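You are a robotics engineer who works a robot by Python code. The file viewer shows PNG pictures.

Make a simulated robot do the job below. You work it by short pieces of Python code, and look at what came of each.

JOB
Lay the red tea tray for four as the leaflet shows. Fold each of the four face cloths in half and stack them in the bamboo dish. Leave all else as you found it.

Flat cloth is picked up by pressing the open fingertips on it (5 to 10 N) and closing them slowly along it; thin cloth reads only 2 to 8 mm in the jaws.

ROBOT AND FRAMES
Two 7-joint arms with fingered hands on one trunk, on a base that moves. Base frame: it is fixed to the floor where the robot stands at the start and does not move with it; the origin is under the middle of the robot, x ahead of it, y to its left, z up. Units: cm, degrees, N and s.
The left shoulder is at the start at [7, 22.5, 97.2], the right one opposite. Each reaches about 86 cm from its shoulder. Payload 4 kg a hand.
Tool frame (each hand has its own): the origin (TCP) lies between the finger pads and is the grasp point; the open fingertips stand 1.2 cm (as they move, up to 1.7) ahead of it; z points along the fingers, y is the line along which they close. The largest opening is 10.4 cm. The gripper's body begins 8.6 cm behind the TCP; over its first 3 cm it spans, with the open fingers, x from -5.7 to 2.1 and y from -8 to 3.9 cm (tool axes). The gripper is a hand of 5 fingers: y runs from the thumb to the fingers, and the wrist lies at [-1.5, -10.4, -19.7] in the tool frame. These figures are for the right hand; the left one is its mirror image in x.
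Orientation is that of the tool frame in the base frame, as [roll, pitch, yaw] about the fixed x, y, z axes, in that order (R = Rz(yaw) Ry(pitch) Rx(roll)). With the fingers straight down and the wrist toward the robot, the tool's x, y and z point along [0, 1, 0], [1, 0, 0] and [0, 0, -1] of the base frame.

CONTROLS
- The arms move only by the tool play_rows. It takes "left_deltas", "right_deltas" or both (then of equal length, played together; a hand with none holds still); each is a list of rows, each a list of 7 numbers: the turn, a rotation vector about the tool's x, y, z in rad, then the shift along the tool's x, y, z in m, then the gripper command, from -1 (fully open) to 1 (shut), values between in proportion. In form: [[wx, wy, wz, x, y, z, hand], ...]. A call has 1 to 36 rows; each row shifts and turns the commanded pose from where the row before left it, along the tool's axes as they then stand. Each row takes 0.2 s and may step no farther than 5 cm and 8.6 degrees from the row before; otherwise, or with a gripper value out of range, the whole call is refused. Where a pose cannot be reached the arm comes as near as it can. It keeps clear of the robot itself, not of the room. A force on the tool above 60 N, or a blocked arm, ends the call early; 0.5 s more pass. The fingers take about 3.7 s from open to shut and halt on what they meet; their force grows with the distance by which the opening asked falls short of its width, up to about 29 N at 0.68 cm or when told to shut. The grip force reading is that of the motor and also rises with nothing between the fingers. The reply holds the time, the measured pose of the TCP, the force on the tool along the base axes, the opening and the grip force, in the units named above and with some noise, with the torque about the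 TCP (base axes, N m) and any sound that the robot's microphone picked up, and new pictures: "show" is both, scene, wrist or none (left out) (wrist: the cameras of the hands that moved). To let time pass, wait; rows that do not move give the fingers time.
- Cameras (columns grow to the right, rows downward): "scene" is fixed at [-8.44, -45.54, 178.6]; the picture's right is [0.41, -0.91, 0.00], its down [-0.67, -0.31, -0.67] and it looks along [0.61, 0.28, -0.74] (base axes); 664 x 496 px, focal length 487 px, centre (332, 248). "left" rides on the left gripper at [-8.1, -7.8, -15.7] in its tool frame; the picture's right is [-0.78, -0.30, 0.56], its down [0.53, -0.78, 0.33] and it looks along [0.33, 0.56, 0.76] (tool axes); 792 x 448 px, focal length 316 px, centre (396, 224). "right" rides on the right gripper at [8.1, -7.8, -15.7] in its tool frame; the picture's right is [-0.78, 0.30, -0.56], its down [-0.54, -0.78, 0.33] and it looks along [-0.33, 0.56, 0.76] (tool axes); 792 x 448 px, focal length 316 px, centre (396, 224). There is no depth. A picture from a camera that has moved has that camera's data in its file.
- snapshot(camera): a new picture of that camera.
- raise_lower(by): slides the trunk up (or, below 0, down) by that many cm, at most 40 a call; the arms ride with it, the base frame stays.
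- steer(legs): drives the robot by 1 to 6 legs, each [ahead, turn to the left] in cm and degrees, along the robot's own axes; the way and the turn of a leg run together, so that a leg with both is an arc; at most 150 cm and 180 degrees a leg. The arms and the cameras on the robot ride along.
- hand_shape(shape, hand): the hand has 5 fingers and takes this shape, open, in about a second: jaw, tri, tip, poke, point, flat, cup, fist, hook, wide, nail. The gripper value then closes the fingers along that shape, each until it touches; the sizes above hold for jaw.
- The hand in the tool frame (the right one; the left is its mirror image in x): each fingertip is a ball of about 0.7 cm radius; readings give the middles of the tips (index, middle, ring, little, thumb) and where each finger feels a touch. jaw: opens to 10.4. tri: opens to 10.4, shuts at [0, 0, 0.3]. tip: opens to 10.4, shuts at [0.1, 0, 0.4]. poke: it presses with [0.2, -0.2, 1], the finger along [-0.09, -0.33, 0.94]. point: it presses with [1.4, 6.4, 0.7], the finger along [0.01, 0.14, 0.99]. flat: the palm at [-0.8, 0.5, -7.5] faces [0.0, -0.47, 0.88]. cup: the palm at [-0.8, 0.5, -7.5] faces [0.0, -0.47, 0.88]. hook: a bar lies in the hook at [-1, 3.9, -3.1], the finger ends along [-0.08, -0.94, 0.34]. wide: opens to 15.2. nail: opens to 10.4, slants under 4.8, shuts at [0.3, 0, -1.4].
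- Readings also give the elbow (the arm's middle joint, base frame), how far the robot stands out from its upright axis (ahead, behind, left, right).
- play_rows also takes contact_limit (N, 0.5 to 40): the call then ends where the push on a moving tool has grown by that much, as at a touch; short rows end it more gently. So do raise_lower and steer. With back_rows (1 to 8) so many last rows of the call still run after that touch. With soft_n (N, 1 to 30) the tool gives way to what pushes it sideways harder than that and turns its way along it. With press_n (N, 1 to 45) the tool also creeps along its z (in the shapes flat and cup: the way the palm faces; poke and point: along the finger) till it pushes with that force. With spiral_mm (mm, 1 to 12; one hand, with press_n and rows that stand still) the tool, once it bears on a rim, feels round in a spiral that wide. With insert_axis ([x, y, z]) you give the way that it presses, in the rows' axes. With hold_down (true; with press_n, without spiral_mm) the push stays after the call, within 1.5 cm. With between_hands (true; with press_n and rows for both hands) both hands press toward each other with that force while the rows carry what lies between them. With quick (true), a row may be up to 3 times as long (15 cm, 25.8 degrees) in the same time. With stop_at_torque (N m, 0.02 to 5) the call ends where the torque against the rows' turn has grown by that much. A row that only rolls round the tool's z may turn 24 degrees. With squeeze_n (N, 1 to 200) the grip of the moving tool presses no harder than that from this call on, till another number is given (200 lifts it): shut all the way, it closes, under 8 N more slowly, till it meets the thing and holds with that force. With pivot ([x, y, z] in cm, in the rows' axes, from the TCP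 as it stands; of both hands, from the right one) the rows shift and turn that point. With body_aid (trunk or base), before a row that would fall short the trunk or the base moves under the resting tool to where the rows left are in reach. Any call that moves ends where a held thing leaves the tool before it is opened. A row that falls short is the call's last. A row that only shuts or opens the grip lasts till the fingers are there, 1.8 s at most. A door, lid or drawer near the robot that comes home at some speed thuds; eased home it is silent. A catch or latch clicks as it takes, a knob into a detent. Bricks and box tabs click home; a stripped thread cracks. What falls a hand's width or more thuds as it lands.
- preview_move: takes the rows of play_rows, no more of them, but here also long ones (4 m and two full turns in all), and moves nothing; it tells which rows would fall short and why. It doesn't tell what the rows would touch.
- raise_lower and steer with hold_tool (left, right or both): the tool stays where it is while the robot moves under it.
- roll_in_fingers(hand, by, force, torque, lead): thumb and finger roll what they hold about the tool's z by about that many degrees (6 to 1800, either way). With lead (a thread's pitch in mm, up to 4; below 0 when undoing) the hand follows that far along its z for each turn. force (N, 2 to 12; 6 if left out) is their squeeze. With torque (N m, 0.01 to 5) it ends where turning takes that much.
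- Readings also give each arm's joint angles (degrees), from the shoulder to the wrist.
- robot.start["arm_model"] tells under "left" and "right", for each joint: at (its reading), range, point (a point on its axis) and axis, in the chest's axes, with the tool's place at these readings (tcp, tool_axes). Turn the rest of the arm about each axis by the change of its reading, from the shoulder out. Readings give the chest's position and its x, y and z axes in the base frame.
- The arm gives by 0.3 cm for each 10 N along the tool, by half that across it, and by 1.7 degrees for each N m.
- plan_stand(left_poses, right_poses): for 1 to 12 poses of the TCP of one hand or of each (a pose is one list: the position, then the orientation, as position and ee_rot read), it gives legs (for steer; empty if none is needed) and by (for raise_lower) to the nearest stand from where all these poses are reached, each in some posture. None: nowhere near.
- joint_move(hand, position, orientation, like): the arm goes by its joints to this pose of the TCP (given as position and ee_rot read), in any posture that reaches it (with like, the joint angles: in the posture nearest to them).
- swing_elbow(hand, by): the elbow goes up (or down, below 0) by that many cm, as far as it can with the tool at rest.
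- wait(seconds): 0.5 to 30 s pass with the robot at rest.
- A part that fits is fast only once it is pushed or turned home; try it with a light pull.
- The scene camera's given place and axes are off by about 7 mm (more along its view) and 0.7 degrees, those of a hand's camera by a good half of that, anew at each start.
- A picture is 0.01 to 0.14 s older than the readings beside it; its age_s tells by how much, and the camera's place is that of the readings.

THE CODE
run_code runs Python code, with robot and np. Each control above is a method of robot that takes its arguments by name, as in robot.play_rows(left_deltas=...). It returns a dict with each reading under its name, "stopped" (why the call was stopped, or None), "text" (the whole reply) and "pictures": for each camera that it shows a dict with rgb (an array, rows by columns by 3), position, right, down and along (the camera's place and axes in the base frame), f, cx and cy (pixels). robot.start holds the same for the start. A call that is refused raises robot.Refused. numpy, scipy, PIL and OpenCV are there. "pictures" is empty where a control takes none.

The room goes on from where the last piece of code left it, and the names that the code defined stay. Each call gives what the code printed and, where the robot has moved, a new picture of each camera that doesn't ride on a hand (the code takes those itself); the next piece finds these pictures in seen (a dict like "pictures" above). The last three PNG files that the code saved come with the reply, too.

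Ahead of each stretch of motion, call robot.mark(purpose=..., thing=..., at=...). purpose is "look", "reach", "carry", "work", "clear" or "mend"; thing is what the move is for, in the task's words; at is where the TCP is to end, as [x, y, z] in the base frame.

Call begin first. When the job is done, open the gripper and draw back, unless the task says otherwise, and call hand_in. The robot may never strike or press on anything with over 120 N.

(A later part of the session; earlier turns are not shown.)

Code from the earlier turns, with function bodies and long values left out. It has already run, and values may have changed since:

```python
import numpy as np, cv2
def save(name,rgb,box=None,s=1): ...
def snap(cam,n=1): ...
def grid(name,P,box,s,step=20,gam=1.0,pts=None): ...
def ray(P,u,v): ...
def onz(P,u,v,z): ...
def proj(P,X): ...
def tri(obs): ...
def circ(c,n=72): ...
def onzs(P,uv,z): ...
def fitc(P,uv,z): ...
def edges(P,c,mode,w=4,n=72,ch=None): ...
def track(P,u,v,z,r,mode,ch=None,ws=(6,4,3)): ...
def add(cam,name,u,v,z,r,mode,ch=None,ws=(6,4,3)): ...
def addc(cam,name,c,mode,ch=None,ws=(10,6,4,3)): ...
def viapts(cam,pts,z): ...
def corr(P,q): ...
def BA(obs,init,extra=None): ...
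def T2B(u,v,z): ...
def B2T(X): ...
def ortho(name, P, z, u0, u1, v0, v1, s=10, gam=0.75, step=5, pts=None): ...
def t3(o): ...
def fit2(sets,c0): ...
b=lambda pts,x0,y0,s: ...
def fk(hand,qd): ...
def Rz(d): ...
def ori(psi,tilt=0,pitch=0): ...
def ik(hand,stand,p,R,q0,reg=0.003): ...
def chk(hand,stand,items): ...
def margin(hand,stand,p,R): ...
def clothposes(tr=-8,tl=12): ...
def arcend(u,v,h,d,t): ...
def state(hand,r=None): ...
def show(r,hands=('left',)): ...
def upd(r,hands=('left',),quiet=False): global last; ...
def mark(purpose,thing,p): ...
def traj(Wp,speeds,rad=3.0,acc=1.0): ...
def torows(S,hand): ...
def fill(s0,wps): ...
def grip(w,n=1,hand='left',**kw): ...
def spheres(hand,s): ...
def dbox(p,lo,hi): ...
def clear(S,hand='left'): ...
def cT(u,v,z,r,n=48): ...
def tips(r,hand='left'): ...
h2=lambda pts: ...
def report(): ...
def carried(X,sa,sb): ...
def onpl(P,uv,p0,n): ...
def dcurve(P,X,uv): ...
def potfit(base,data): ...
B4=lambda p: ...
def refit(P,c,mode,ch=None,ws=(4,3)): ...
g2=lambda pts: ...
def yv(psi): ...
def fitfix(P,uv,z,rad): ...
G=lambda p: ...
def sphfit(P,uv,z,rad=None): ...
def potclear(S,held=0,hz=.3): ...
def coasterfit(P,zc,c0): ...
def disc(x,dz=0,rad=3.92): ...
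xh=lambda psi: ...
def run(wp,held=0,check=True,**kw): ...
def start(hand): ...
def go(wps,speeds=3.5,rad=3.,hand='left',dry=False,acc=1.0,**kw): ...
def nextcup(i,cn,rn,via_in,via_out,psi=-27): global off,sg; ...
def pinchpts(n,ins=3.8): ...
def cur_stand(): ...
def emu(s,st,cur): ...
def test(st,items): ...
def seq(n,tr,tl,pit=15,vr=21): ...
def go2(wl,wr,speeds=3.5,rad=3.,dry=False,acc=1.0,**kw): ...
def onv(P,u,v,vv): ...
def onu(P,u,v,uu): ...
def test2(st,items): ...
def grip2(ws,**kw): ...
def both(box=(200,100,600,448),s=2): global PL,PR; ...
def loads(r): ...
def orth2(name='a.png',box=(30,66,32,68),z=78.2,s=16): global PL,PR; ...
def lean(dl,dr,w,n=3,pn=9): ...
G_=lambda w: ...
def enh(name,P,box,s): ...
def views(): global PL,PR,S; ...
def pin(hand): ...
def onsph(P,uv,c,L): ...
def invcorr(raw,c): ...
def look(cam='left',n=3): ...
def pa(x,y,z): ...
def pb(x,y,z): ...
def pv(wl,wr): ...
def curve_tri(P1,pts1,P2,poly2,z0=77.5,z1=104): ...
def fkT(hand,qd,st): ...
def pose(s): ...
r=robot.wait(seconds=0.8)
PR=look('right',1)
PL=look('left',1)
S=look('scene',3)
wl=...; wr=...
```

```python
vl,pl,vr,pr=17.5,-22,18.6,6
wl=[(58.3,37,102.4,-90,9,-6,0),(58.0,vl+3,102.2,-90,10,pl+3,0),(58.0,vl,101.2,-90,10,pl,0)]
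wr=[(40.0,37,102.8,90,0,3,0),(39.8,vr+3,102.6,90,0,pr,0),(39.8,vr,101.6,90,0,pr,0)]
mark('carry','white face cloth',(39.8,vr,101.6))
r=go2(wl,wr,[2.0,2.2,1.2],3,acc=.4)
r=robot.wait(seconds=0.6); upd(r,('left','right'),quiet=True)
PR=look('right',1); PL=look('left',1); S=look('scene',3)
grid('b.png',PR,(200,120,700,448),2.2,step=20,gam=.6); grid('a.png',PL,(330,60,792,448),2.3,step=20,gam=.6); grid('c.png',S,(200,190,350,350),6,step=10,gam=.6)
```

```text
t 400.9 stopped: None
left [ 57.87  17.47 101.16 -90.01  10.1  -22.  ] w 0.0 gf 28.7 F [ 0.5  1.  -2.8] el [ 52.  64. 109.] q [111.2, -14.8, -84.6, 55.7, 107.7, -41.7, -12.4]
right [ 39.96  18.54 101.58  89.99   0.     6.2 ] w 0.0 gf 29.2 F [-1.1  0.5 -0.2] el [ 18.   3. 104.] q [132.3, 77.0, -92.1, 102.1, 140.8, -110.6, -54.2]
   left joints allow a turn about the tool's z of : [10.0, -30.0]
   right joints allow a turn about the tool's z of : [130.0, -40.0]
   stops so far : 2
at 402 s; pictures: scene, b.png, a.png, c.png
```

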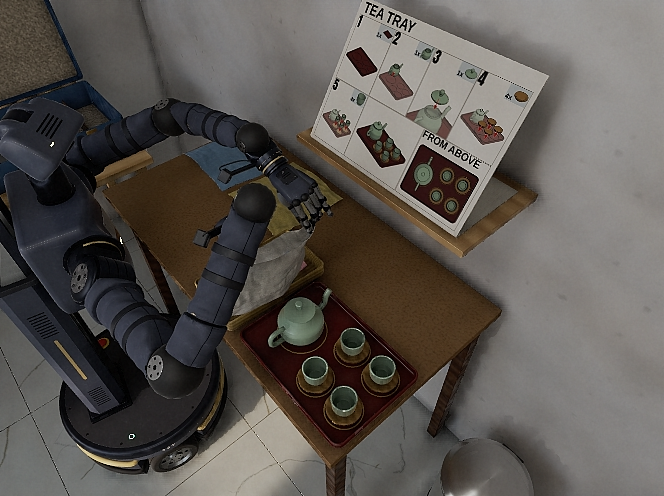

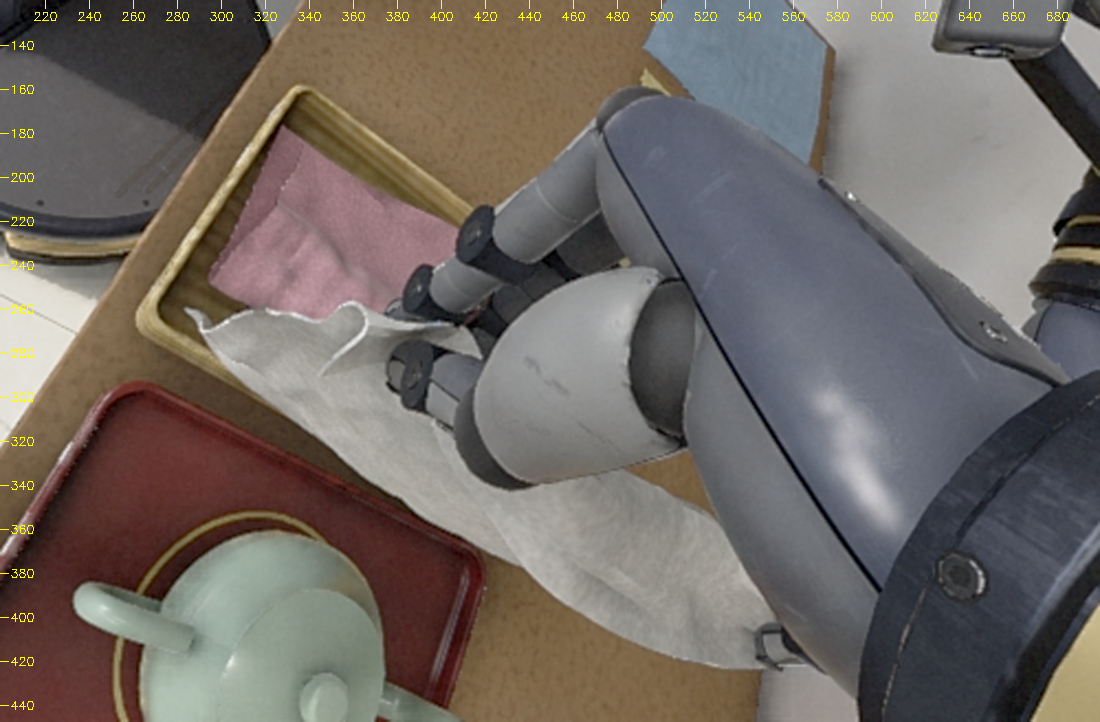

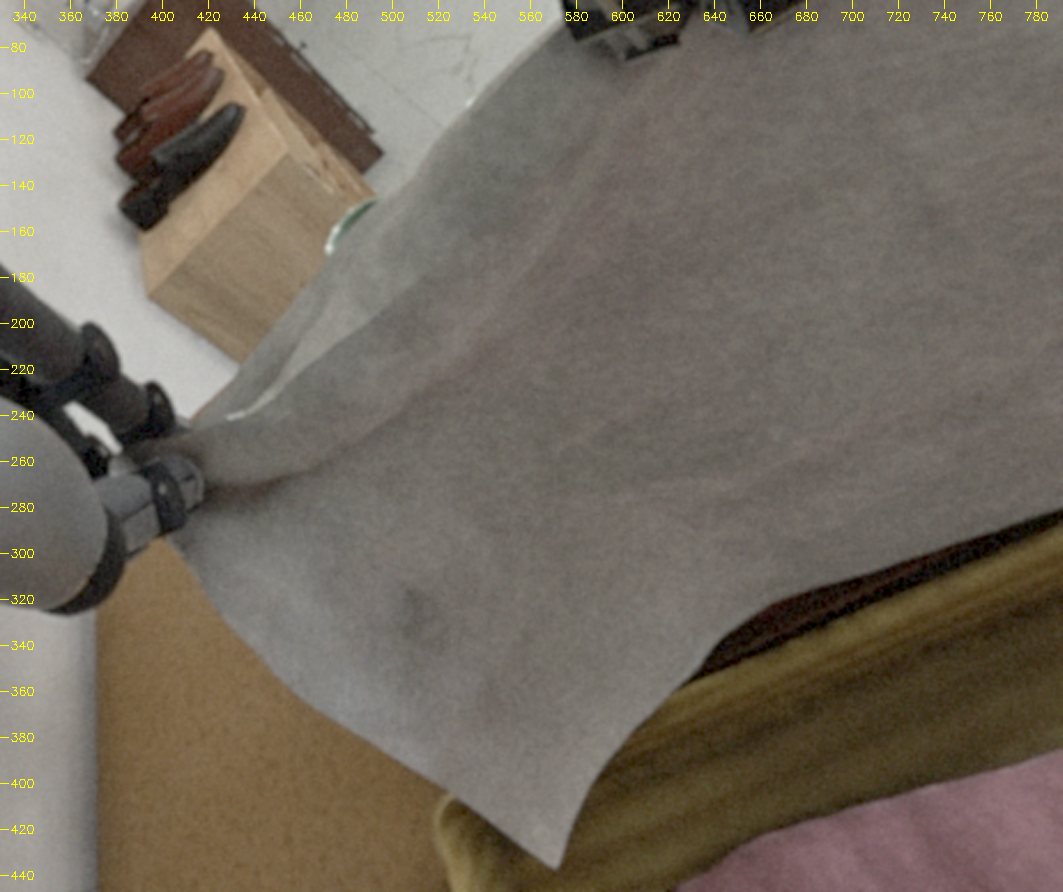

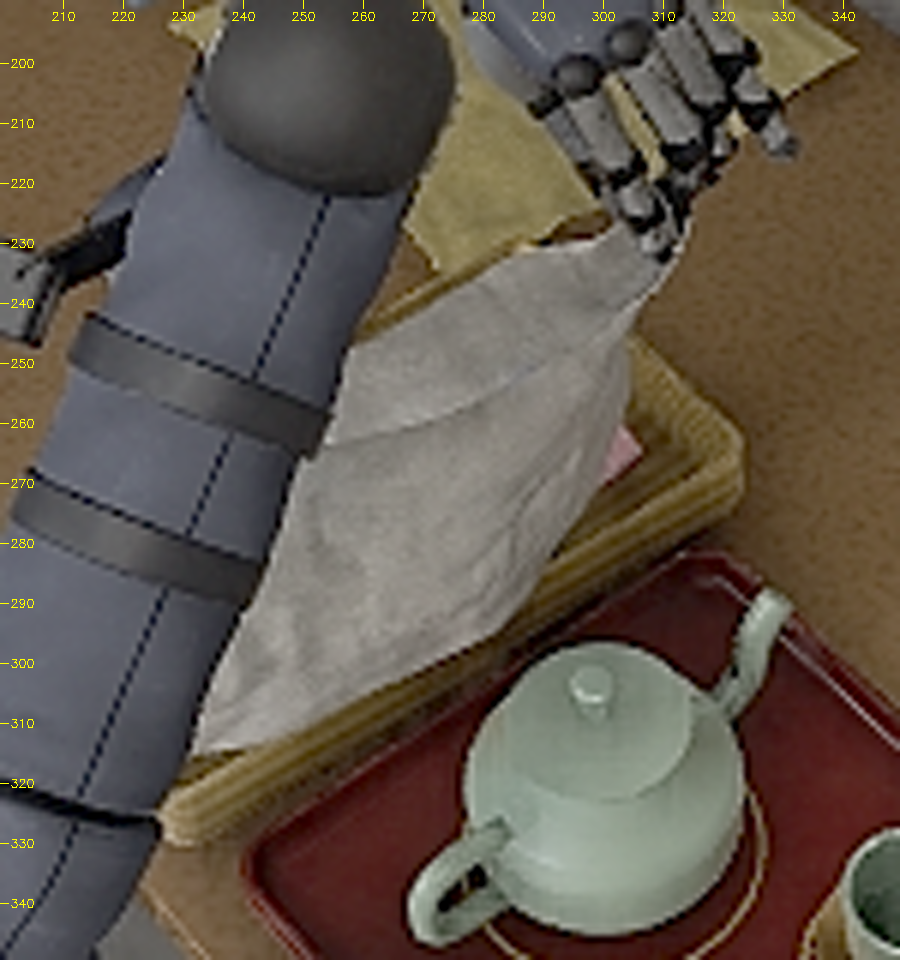

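```python
bl=[(572,437),(590,395),(625,359),(645,335),(665,321),(720,303),(790,282)]
E=curve_tri(S,[(303,262),(298,272),(291,283),(282,294.5),(268,301),(255,308)],PL,bl,78,92)
E=curve_tri(S,[(268,301),(255,308),(243,313.5),(234,315)],PR,[(292,275),(300,287),(320,302),(350,325),(380,347)],78,92)
for z in (82,83,84): print(z,'near corner',B2T(onz(PR,284,259,z)).round(1),'far',B2T(onz(PL,572,437,z)).round(1))
```

```text
(303, 262) [59.4 22.3 82.6] 0.05
(298, 272) [56.2 20.3 82.9] 0.37
(291, 283) [52.9 19.  82.4] 0.2
(282, 294.5) [49.2 17.9 82. ] 0.39
(268, 301) [45.4 18.5 82.1] 0.52
(255, 308) [41.9 19.  81.9] 14.88
(268, 301) [45.2 18.1 82.7] 0.45
(255, 308) [41.7 18.7 82.3] 0.29
(243, 313.5) [38.7 19.4 82.2] 0.23
(234, 315) [36.7 20.1 82.7] 8.85
82 near corner [36.1 21.1 82. ] far [59.8 22.2 82. ]
83 near corner [36.  20.8 83. ] far [59.4 22.5 83. ]
84 near corner [35.9 20.6 84. ] far [59.  22.8 84. ]
at 402 s; pictures: none, as the robot has not moved
```

```python
wl=[(58.1,19.5,100.2,-90,10,-22,0),(58.2,21.0,97.6,-90,9,-20,0),(58.3,31.5,89.0,-90,7,-10,0)]
wr=[(40.1,20.4,100.6,90,0,6,0),(40.2,21.6,98.0,90,0,6,0),(40.3,31.8,89.3,90,0,5,0)]
Sx,ok=go2(wl,wr,[1.0,1.2,1.6],[1,1.5],dry=True,acc=.5)
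if ok:
    mark('work','white face cloth',(40.3,31.8,89.3))
    r=go2(wl,wr,[1.0,1.2,1.6],[1,1.5],acc=.5)
    PR=look('right',2); PL=look('left',2); S=look('scene',4)
    grid('b.png',PR,(200,120,700,448),2.2,step=20,gam=.6); grid('a.png',PL,(330,60,792,448),2.3,step=20,gam=.6); grid('c.png',S,(190,190,340,340),6,step=10,gam=.6)
```

```text
16 every row is in reach
shelf clearance 4.2 at row 0 wall 26.9
shelf clearance 20.4 at row 3 wall 44.2
t 405.0 stopped: None
left [ 58.32  31.48  89.08 -90.41   7.1  -10.1 ] w 0.0 gf 28.8 F [-0.6  0.7 -1.6] el [ 56.  76. 108.] q [109.6, 6.8, -97.6, 88.1, 102.9, -38.6, -0.4]
right [40.4  31.8  89.3  89.99 -0.1   5.4 ] w 0.0 gf 28.8 F [-0.5 -0.4  0. ] el [ 19.   3. 103.] q [123.2, 75.6, -99.6, 129.8, 133.0, -79.2, -44.6]
   left joints allow a turn about the tool's z of : [80.0, -90.0]
   right joints allow a turn about the tool's z of : [40.0, -160.0]
   stops so far : 2
at 405 s; pictures: scene, b.png, a.png, c.png
```

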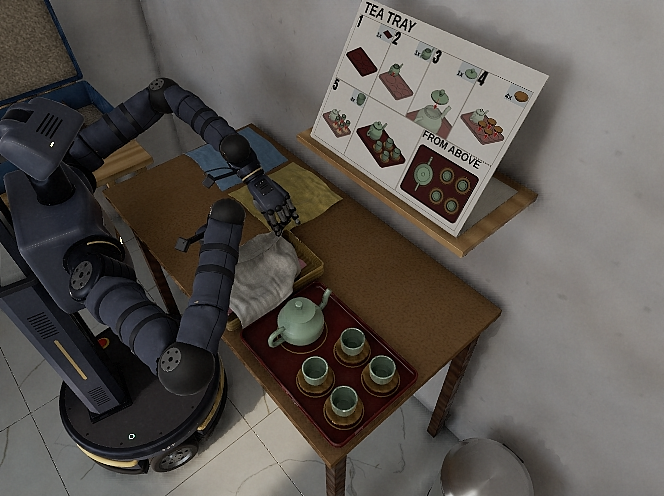

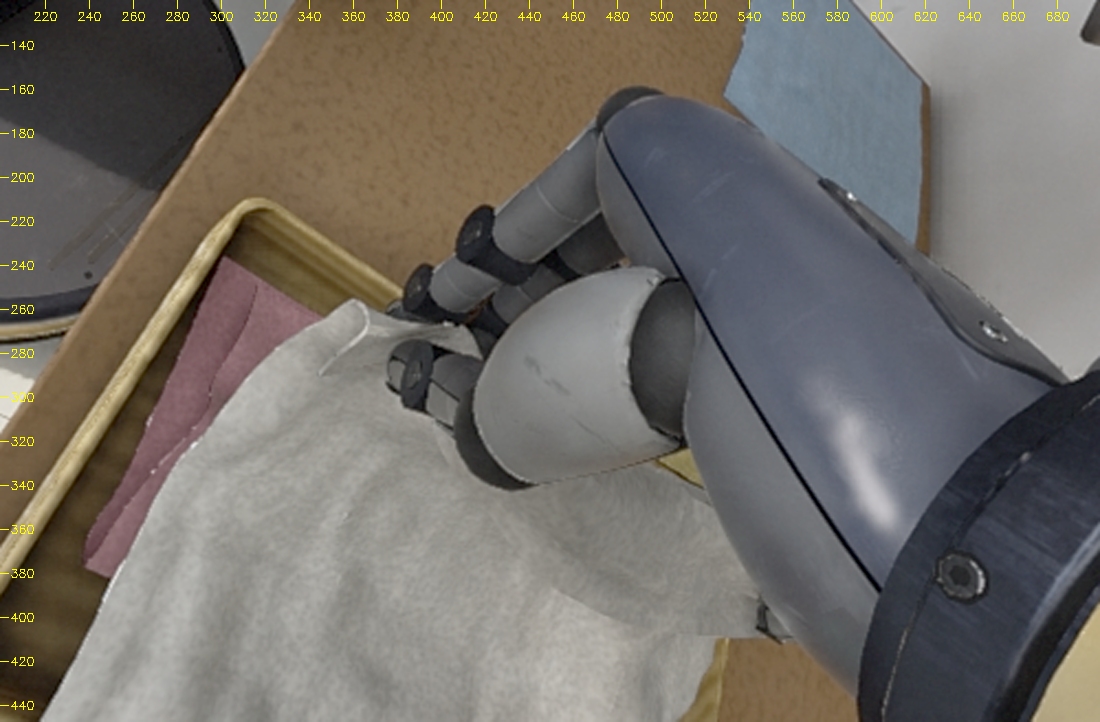

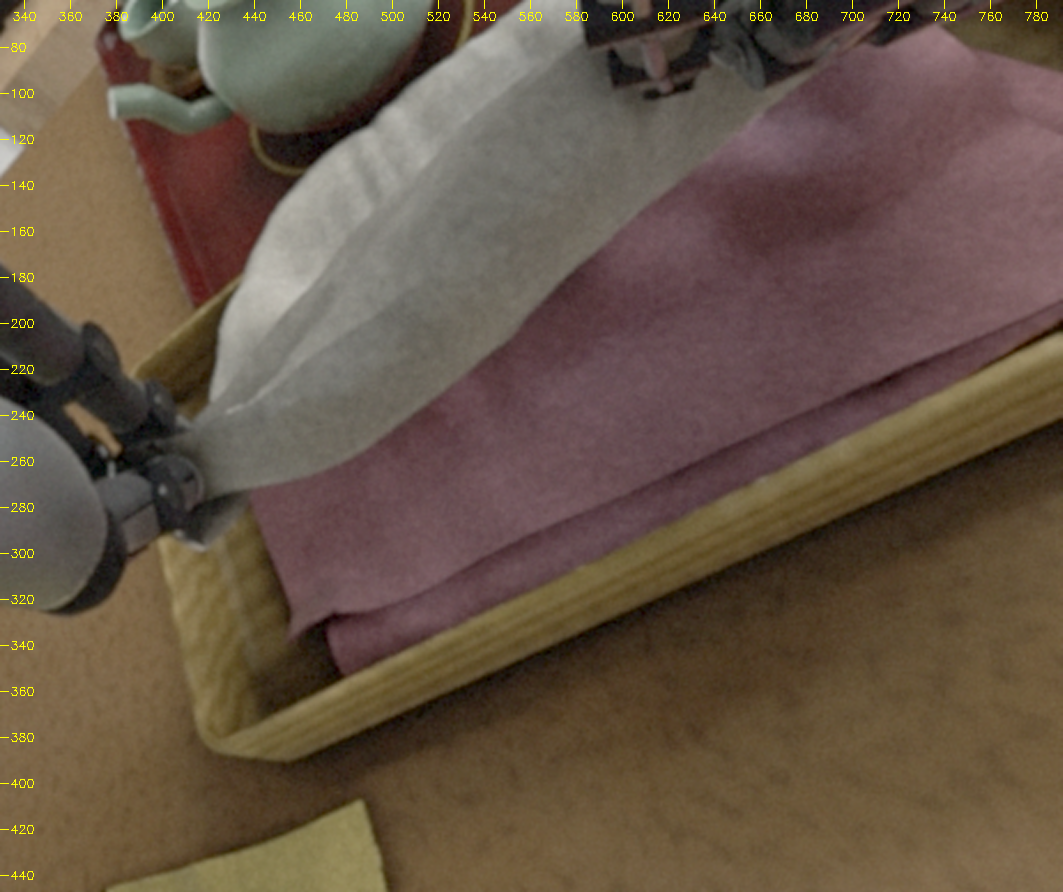

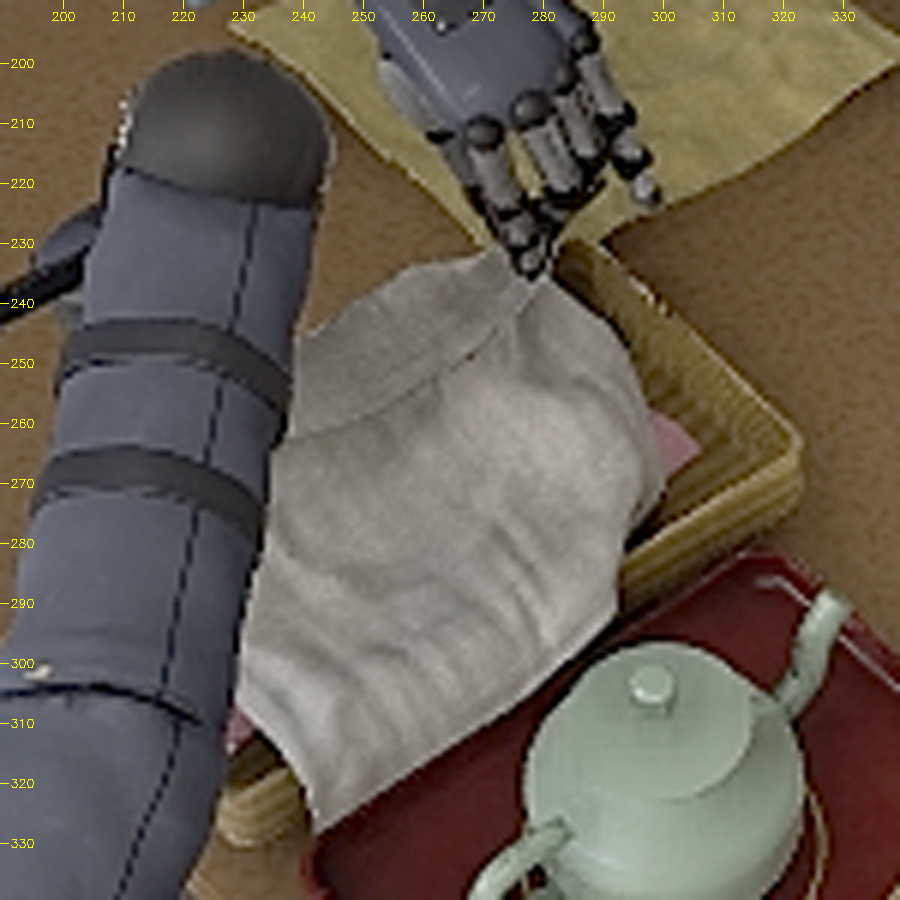

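```python
print([B2T(onz(S,242,328.5,z)).round(1) for z in (80,81.5)],[B2T(onz(S,292,292,z)).round(1) for z in (80,81.5)],[B2T(onz(S,299,270,z)).round(1) for z in (79.5,81.5)])
wl=[(58.3,38.5,88.3,-90,5,-4,0)]; wr=[(40.2,38.8,88.6,90,0,2,0)]
mark('work','white face cloth',(40.2,38.8,88.6))
r=go2(wl,wr,[1.3],1,acc=.5)
PR=look('right',2); PL=look('left',2); S=look('scene',4)
grid('b.png',PR,(200,120,700,448),2.2,step=20,gam=.6); grid('a.png',PL,(330,30,792,418),2.3,step=20,gam=.6); grid('c.png',S,(190,190,340,340),6,step=10,gam=.6)
```

```text
[array([36.7, 17.4, 80. ]), array([36.4, 16.5, 81.5])] [array([52.4, 18.2, 80. ]), array([51.8, 17.2, 81.5])] [array([58.5, 23. , 79.5]), array([57.5, 21.7, 81.5])]
t 407.3 stopped: None
left [ 58.37  38.5   88.29 -90.21   5.    -3.7 ] w 0.0 gf 28.9 F [ 0.   0.  -0.4] el [ 56.  81. 109.] q [111.3, 15.3, -98.4, 95.9, 106.2, -44.8, -1.5]
right [40.22 38.79 88.62 90.19  0.    2.2 ] w 0.0 gf 29.2 F [-0.8  0.2 -1.1] el [ 24.   4. 105.] q [120.3, 67.2, -97.8, 134.8, 132.1, -67.0, -35.6]
   left joints allow a turn about the tool's z of : [110.0, -110.0]
   right joints allow a turn about the tool's z of : [20.0, -170.0]
   stops so far : 2
at 407 s; pictures: scene, b.png, a.png, c.png
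```

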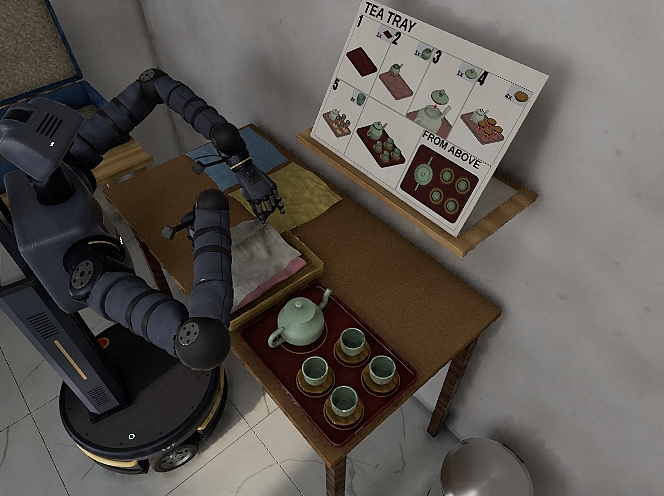

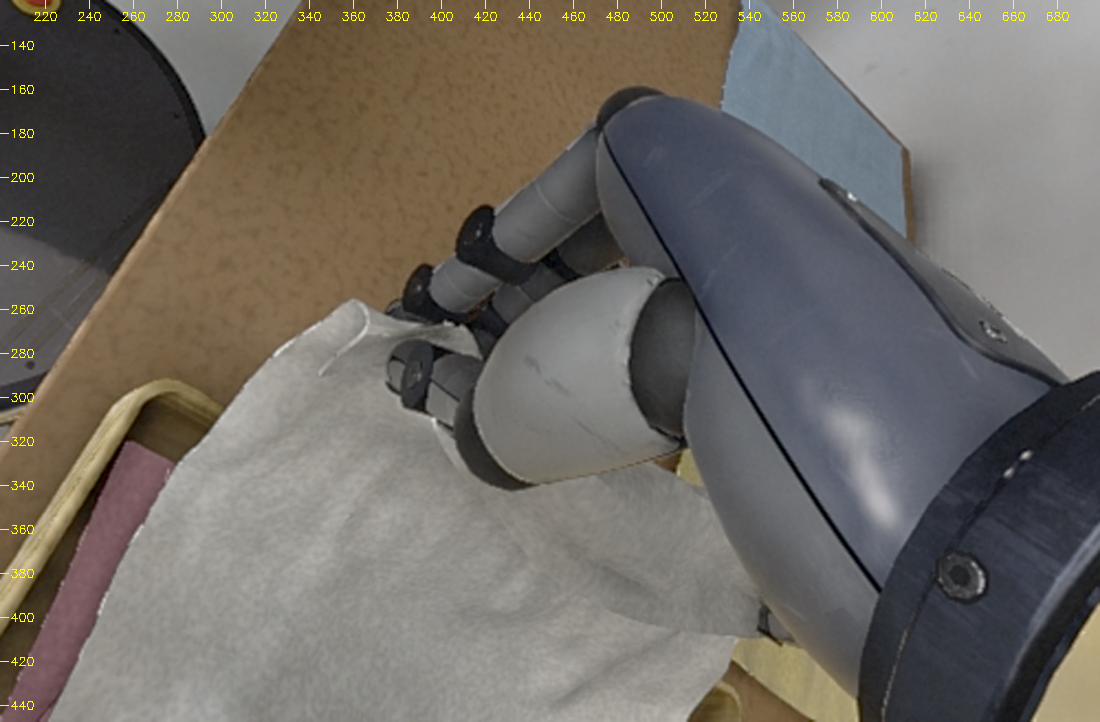

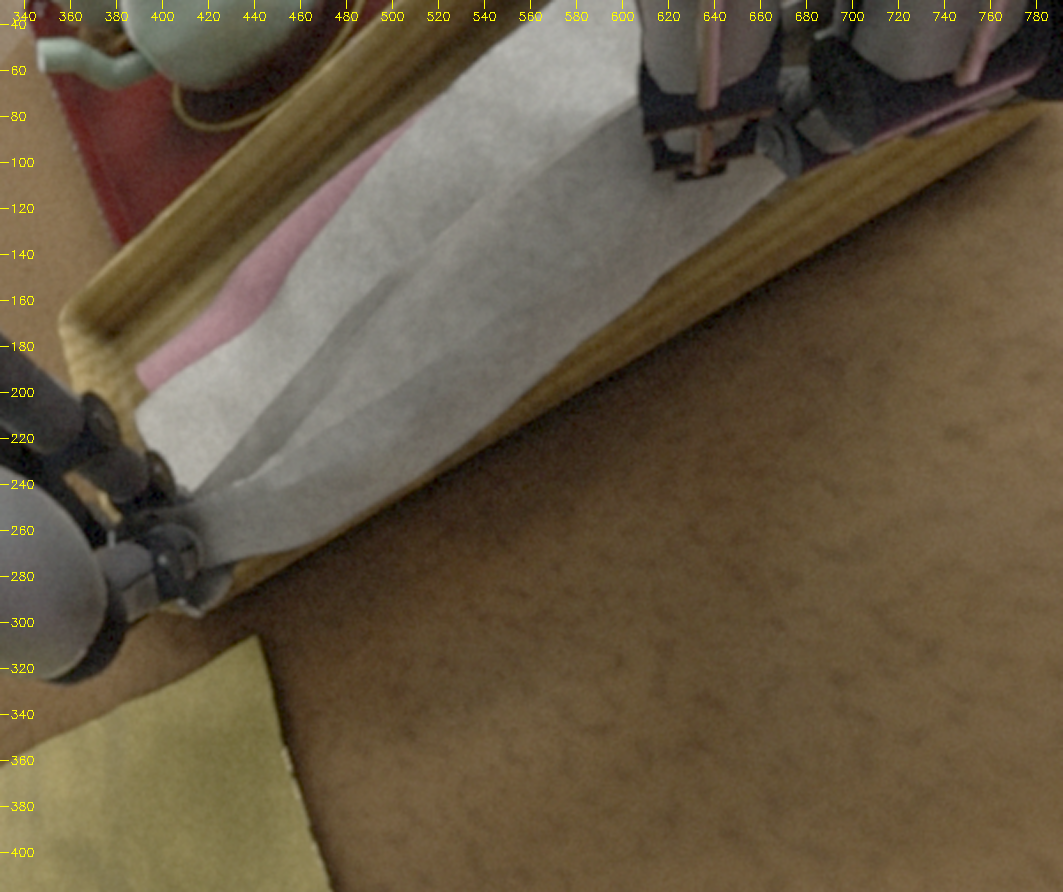

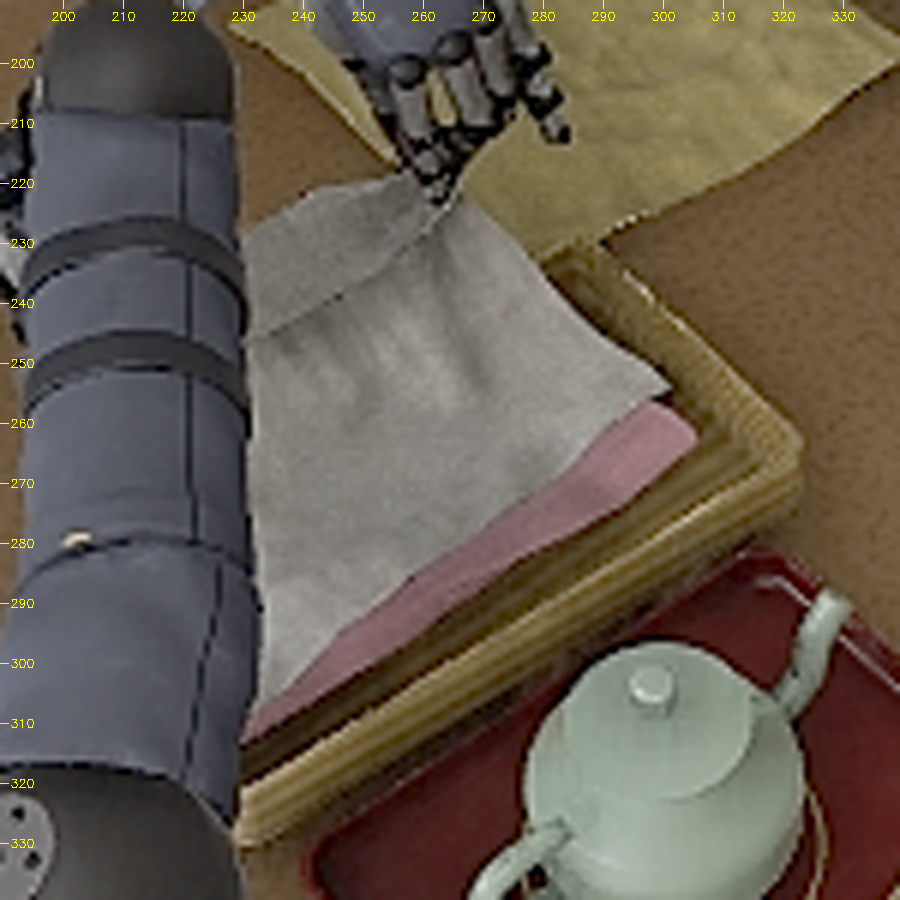

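```python
print('far corner',t3([(S,301.5,254.5),(PL,388,209)]))
E=curve_tri(S,[(290,262),(280,270),(265,281),(250,291),(243,299)],PL,[(388,209),(410,192),(440,168),(460,140),(490,105),(520,70),(555,35)],78,86)
for z in (80,81): print(z,[B2T(onz(S,*p,z)).round(1).tolist() for p in ((250,291),(243,299),(235,307))],[B2T(onz(PR,*p,z)).round(1).tolist() for p in ((222,447),(245,402),(262,360))])
print('far side'); E=curve_tri(S,[(268,224),(276,233),(284,241),(293,248)],PR,[(533,411),(527,425),(518,438),(512,448)],78,92)
```

```text
far corner (array([62. , 26.3, 80.4]), [array([ 0.1, -0.1]), array([ 0.4, -0.2])])
(290, 262) [58.  26.3 80.2] 0.23
(280, 270) [54.4 25.9 80.1] 0.13
(265, 281) [49.  25.  80.8] 0.25
(250, 291) [44.1 24.5 81.4] 0.72
(243, 299) [41.5 23.8 81.1] 0.49
80 [[44.6, 25.4, 80.0], [41.8, 24.5, 80.0], [39.0, 23.8, 80.0]] [[37.6, 27.3, 80.0], [37.6, 29.8, 80.0], [37.3, 32.4, 80.0]]
81 [[44.2, 24.7, 81.0], [41.5, 23.8, 81.0], [38.7, 23.1, 81.0]] [[37.4, 27.5, 81.0], [37.4, 29.9, 81.0], [37.1, 32.3, 81.0]]
far side
(268, 224) [59.3 37.1 85.5] 9.58
(276, 233) [60.1 34.9 83.2] 0.25
(284, 241) [61.3 33.2 80.5] 9.12
(293, 248) [62.9 31.4 78. ] 30.72
at 407 s; pictures: none, as the robot has not moved
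```

```python
wl=[(58.1,35.2,92.2,-90,6,-14,0),(58.0,30.0,89.3,-90,6,-16,0)]
wr=[(40.1,36.3,91.8,90,0,10,0),(40.0,32.3,89.3,90,0,12,0)]
Sx,ok=go2(wl,wr,[1.5,1.5],1.5,dry=True,acc=.6)
mark('work','white face cloth',(40,32.3,89.3))
r=go2(wl,wr,[1.5,1.5],1.5,acc=.6)
PR=look('right',2); PL=look('left',2); S=look('scene',4)
grid('b.png',PR,(200,120,700,448),2.2,step=20,gam=.6); grid('a.png',PL,(330,30,792,418),2.3,step=20,gam=.6); grid('c.png',S,(190,190,340,340),6,step=10,gam=.6)
```

```text
10 every row is in reach
shelf clearance 10.5 at row 5 wall 26.7
shelf clearance 21.0 at row 3 wall 44.3
t 409.7 stopped: None
left [ 57.96  29.98  89.25 -89.91   6.   -16.3 ] w 0.0 gf 29.0 F [ 0.2 -0.8 -3.1] el [ 56.  77. 107.] q [107.3, 7.5, -97.1, 89.4, 99.6, -32.5, 2.0]
right [40.   32.26 89.27 89.99  0.3  11.8 ] w 0.0 gf 29.0 F [-0.5  1.2 -0.2] el [ 21.   4. 104.] q [124.3, 71.5, -98.7, 131.7, 130.0, -80.9, -38.6]
   left joints allow a turn about the tool's z of : [80.0, 0.0]
   right joints allow a turn about the tool's z of : [30.0, -160.0]
   stops so far : 2
at 410 s; pictures: scene, b.png, a.png, c.png
```

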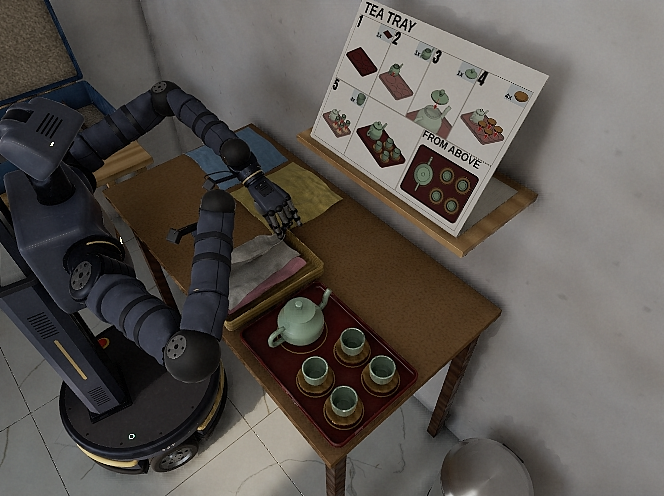

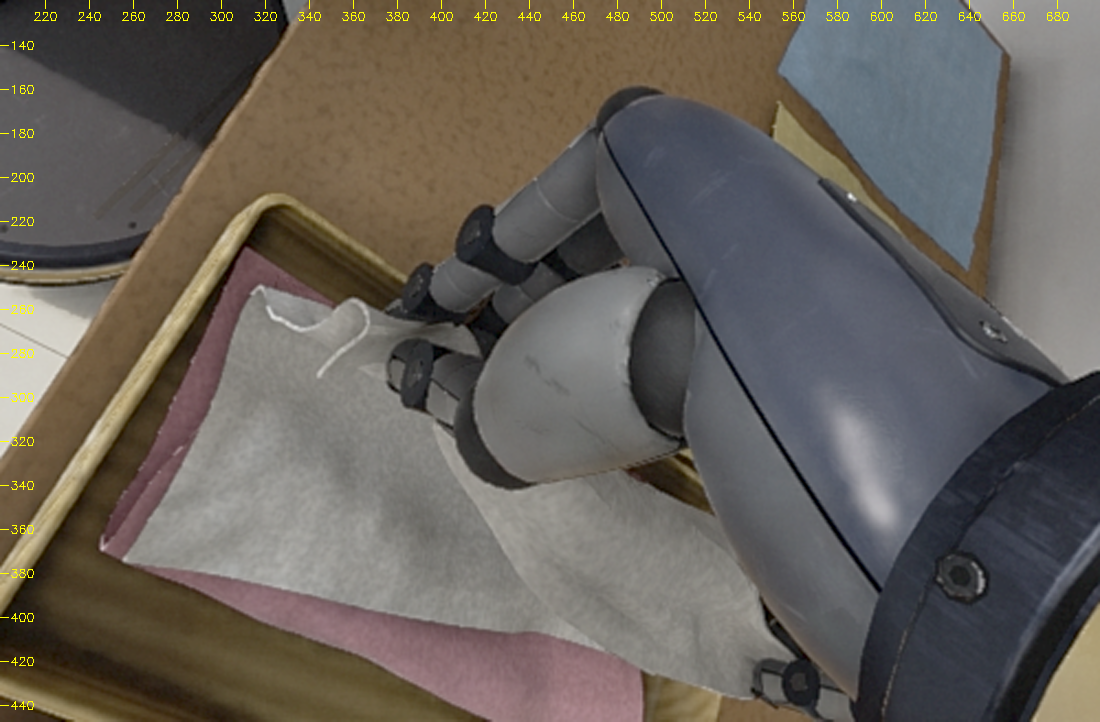

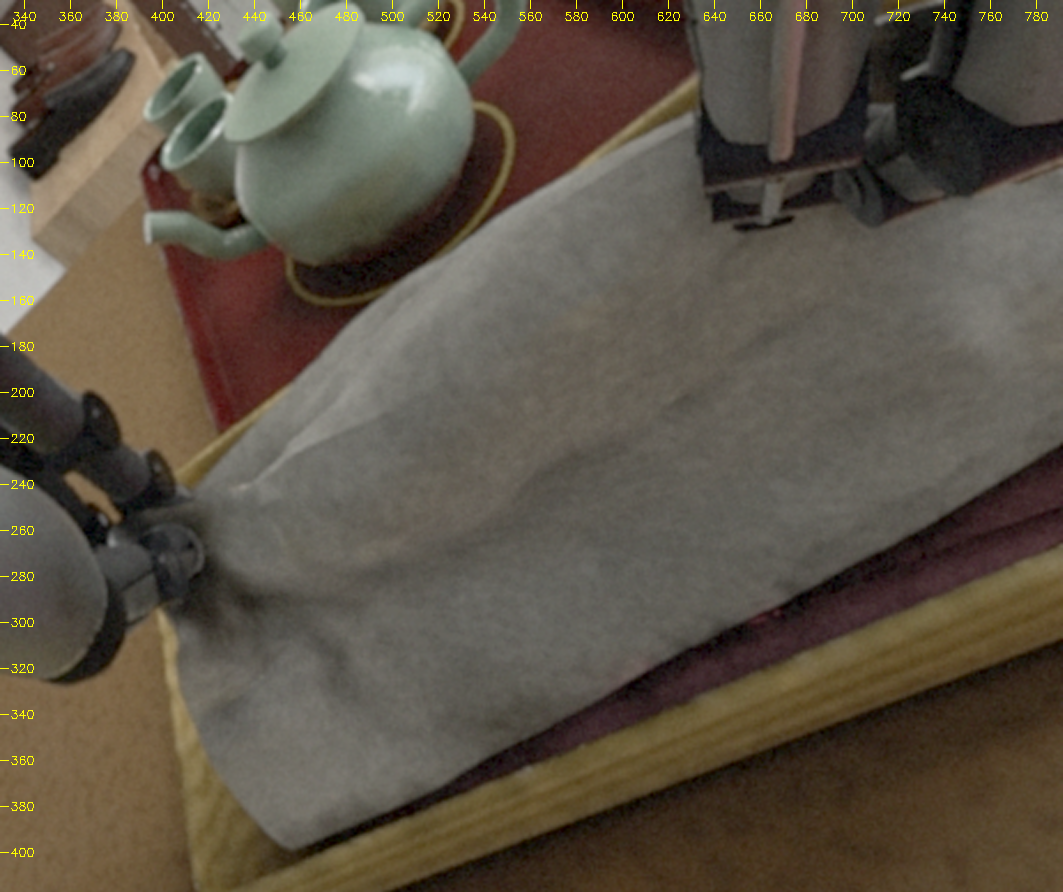

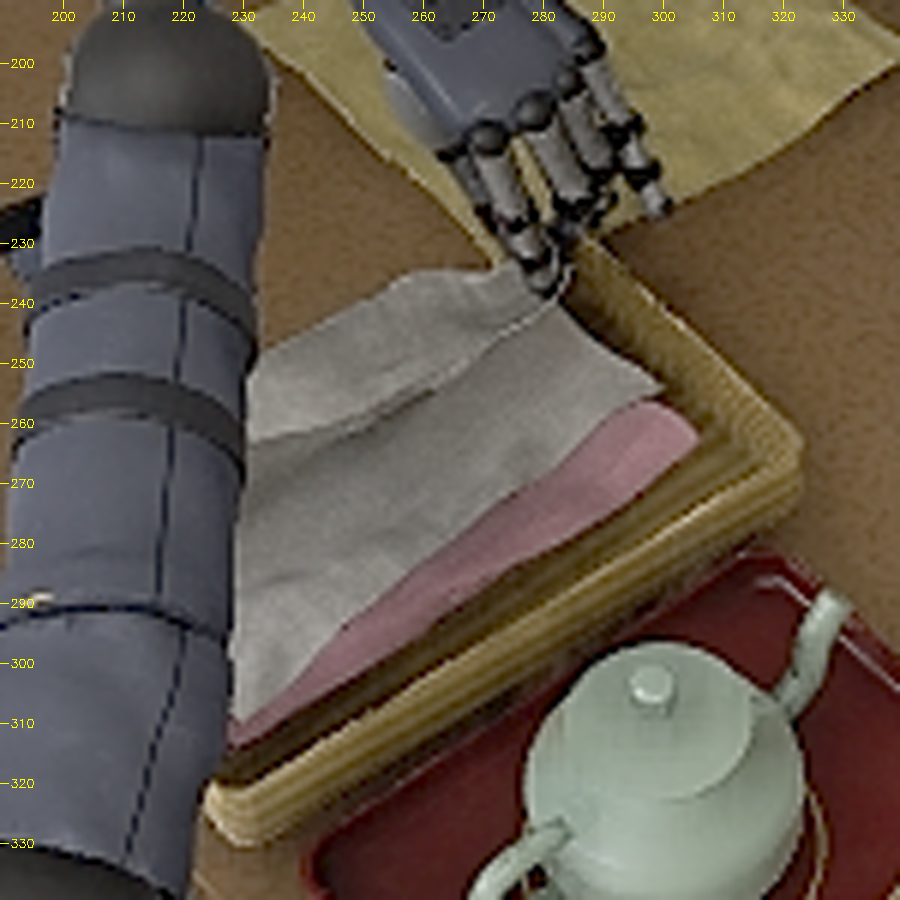

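```python
import inspect
print(state('left'), state('right'))
views()
```

```text
[ 57.96295561  29.9764537   89.25       -89.91159531   6.         -16.3          0.        ] [40.00388464 32.2608945  89.27       89.98840469  0.3        11.8         0.        ]
at 410 s; pictures: a.png, b.png, c.png
```

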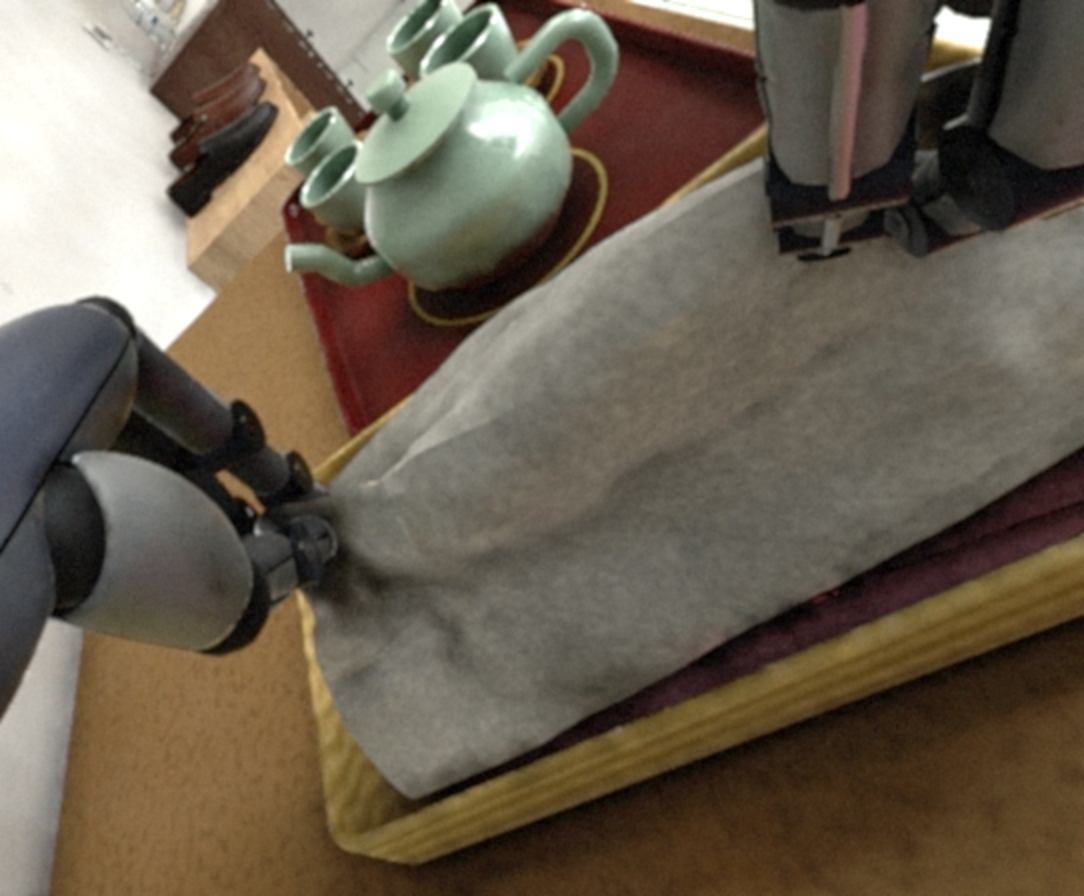

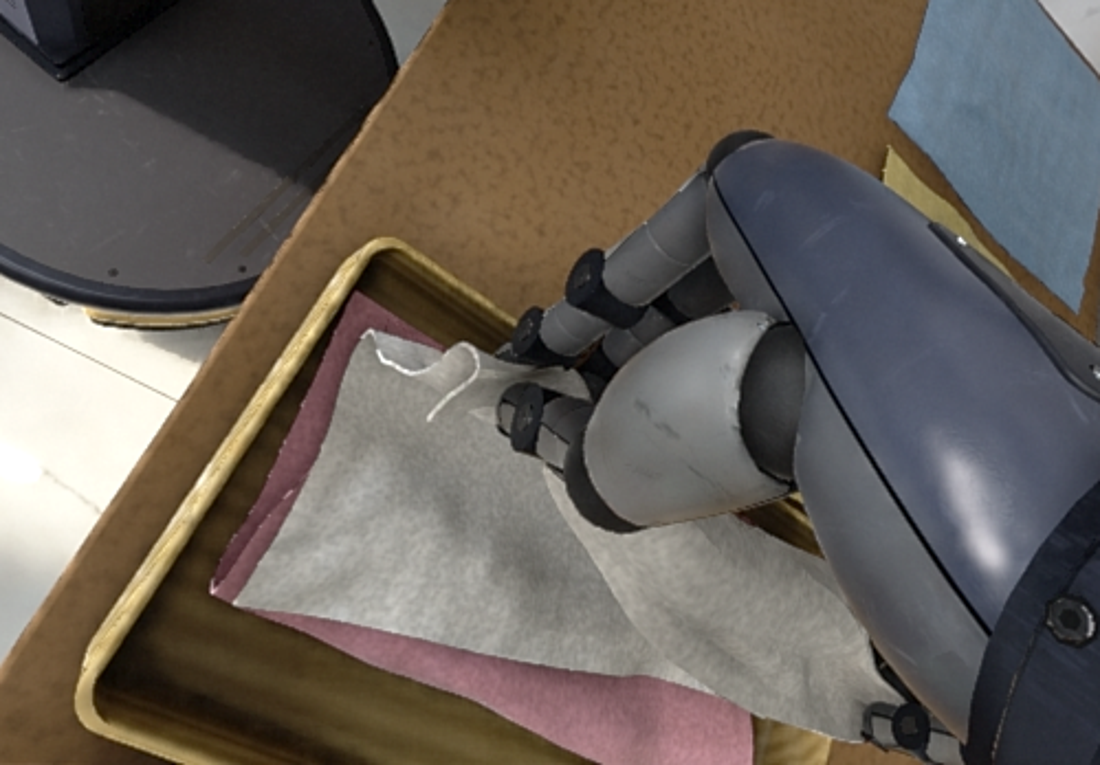

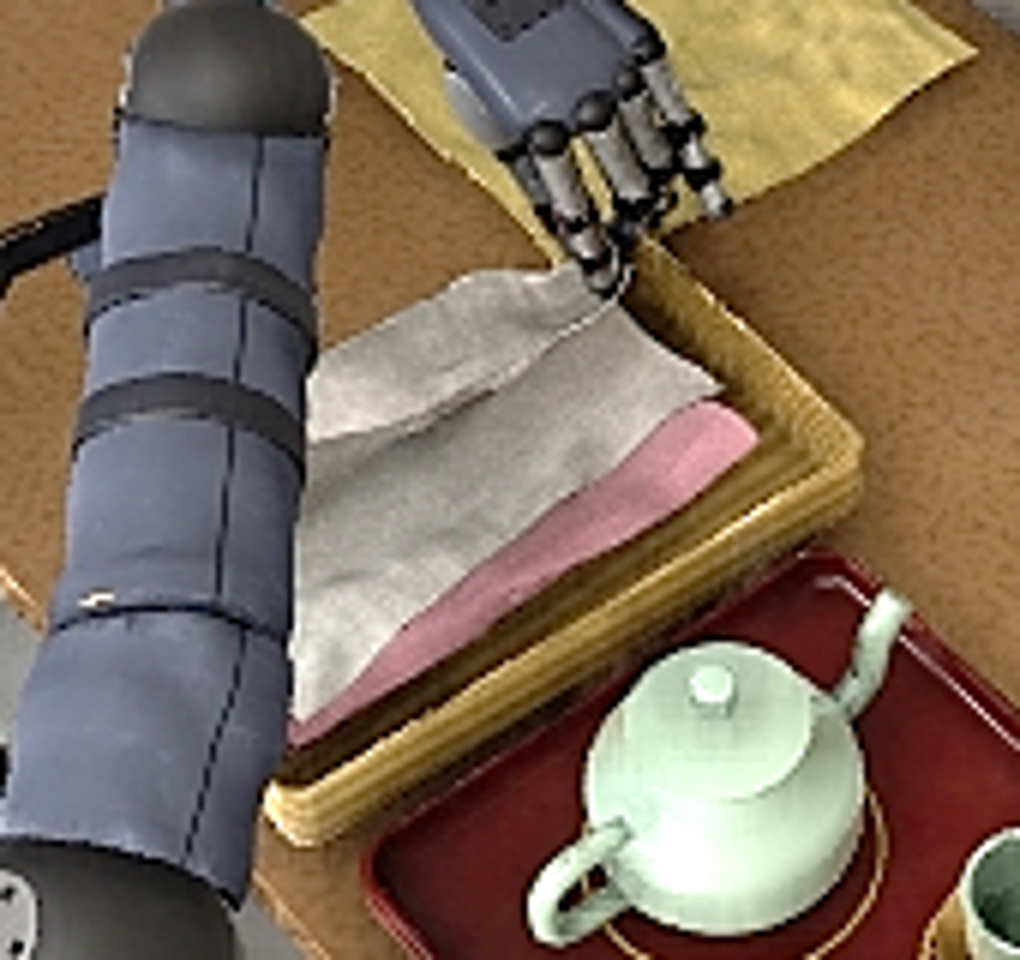

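```python
for k,v in list(globals().items()):
    if k.startswith('_'): continue
    if isinstance(v,(list,tuple)) and len(v)>0 and isinstance(v[0],(list,tuple,np.ndarray)) and len(v)<9:
        try:
            if 2<=len(v[0])<=7: print(k,[list(np.round(np.array(x,dtype=float),1)) if None not in list(x) else x for x in v])
        except Exception as e: pass
```

```text
eL [[np.float64(430.0), np.float64(326.0)], [np.float64(445.0), np.float64(309.0)], [np.float64(460.0), np.float64(301.0)], [np.float64(480.0), np.float64(297.0)], [np.float64(510.0), np.float64(293.0)], [np.float64(550.0), np.float64(293.0)]]
wp [[np.float64(78.0), np.float64(-14.6), np.float64(85.9)], [np.float64(42.0), np.float64(-13.0), np.float64(86.0), np.float64(-28.0), np.float64(0.0), np.float64(0.0)], [np.float64(42.0), np.float64(-13.0), np.float64(83.9)]]
rows [[np.float64(0.0), np.float64(0.0), np.float64(0.0), np.float64(0.0), np.float64(0.0), np.float64(0.0), np.float64(1.0)], [np.float64(0.0), np.float64(0.0), np.float64(0.0), np.float64(0.0), np.float64(0.0), np.float64(0.0), np.float64(1.0)], [np.float64(0.0), np.float64(0.0), np.float64(0.0), np.float64(0.0), np.float64(0.0), np.float64(0.0), np.float64(1.0)], [np.float64(0.0), np.float64(0.0), np.float64(0.0), np.float64(0.0), np.float64(0.0), np.float64(0.0), np.float64(1.0)], [np.float64(0.0), np.float64(0.0), np.float64(0.0), np.float64(0.0), np.float64(0.0), np.float64(0.0), np.float64(1.0)], [np.float64(0.0), np.float64(0.0), np.float64(0.0), np.float64(0.0), np.float64(0.0), np.float64(0.0), np.float64(1.0)]]
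wl [[np.float64(58.1), np.float64(35.2), np.float64(92.2), np.float64(-90.0), np.float64(6.0), np.float64(-14.0), np.float64(0.0)], [np.float64(58.0), np.float64(30.0), np.float64(89.3), np.float64(-90.0), np.float64(6.0), np.float64(-16.0), np.float64(0.0)]]
wr [[np.float64(40.1), np.float64(36.3), np.float64(91.8), np.float64(90.0), np.float64(0.0), np.float64(10.0), np.float64(0.0)], [np.float64(40.0), np.float64(32.3), np.float64(89.3), np.float64(90.0), np.float64(0.0), np.float64(12.0), np.float64(0.0)]]
legs [[np.float64(-8.0), np.float64(0.0)], [np.float64(0.0), np.float64(31.7)], [np.float64(64.1), np.float64(0.0)], [np.float64(0.0), np.float64(-93.1)]]
rr [[np.float64(-0.3), np.float64(-0.2)], [np.float64(-0.1), np.float64(-0.2)], [np.float64(-0.6), np.float64(0.6)]]
wl0 [[np.float64(58.0), np.float64(24.6), np.float64(84.5), np.float64(-90.0), np.float64(4.0), np.float64(-2.0), np.float64(4.8)], [np.float64(58.0), np.float64(24.6), np.float64(80.5), np.float64(-90.0), np.float64(4.0), np.float64(-1.0), np.float64(4.8)]]
wl2 [[np.float64(58.3), np.float64(22.0), np.float64(100.3), np.float64(-90.0), np.float64(9.0), np.float64(-12.0), np.float64(0.0)], [np.float64(58.3), np.float64(21.5), np.float64(95.5), np.float64(-90.0), np.float64(9.0), np.float64(-12.0), np.float64(0.0)], [np.float64(58.3), np.float64(34.0), np.float64(86.0), np.float64(-90.0), np.float64(6.0), np.float64(0.0), np.float64(0.0)], [np.float64(58.3), np.float64(29.0), np.float64(83.5), np.float64(-90.0), np.float64(4.0), np.float64(-10.0), np.float64(0.0)], [np.float64(58.3), np.float64(26.0), np.float64(83.0), np.float64(-90.0), np.float64(4.0), np.float64(-10.0), np.float64(6.0)]]
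wr2 [[np.float64(40.1), np.float64(22.0), np.float64(100.3), np.float64(90.0), np.float64(0.0), np.float64(6.0), np.float64(0.0)], [np.float64(40.1), np.float64(21.5), np.float64(95.5), np.float64(90.0), np.float64(0.0), np.float64(6.0), np.float64(0.0)], [np.float64(40.1), np.float64(34.0), np.float64(86.0), np.float64(90.0), np.float64(0.0), np.float64(0.0), np.float64(0.0)], [np.float64(40.1), np.float64(29.0), np.float64(83.5), np.float64(90.0), np.float64(0.0), np.float64(10.0), np.float64(0.0)], [np.float64(40.1), np.float64(26.0), np.float64(83.0), np.float64(90.0), np.float64(0.0), np.float64(10.0), np.float64(6.0)]]
bl [[np.float64(572.0), np.float64(437.0)], [np.float64(590.0), np.float64(395.0)], [np.float64(625.0), np.float64(359.0)], [np.float64(645.0), np.float64(335.0)], [np.float64(665.0), np.float64(321.0)], [np.float64(720.0), np.float64(303.0)], [np.float64(790.0), np.float64(282.0)]]
at 410 s; pictures: none, as the robot has not moved
```

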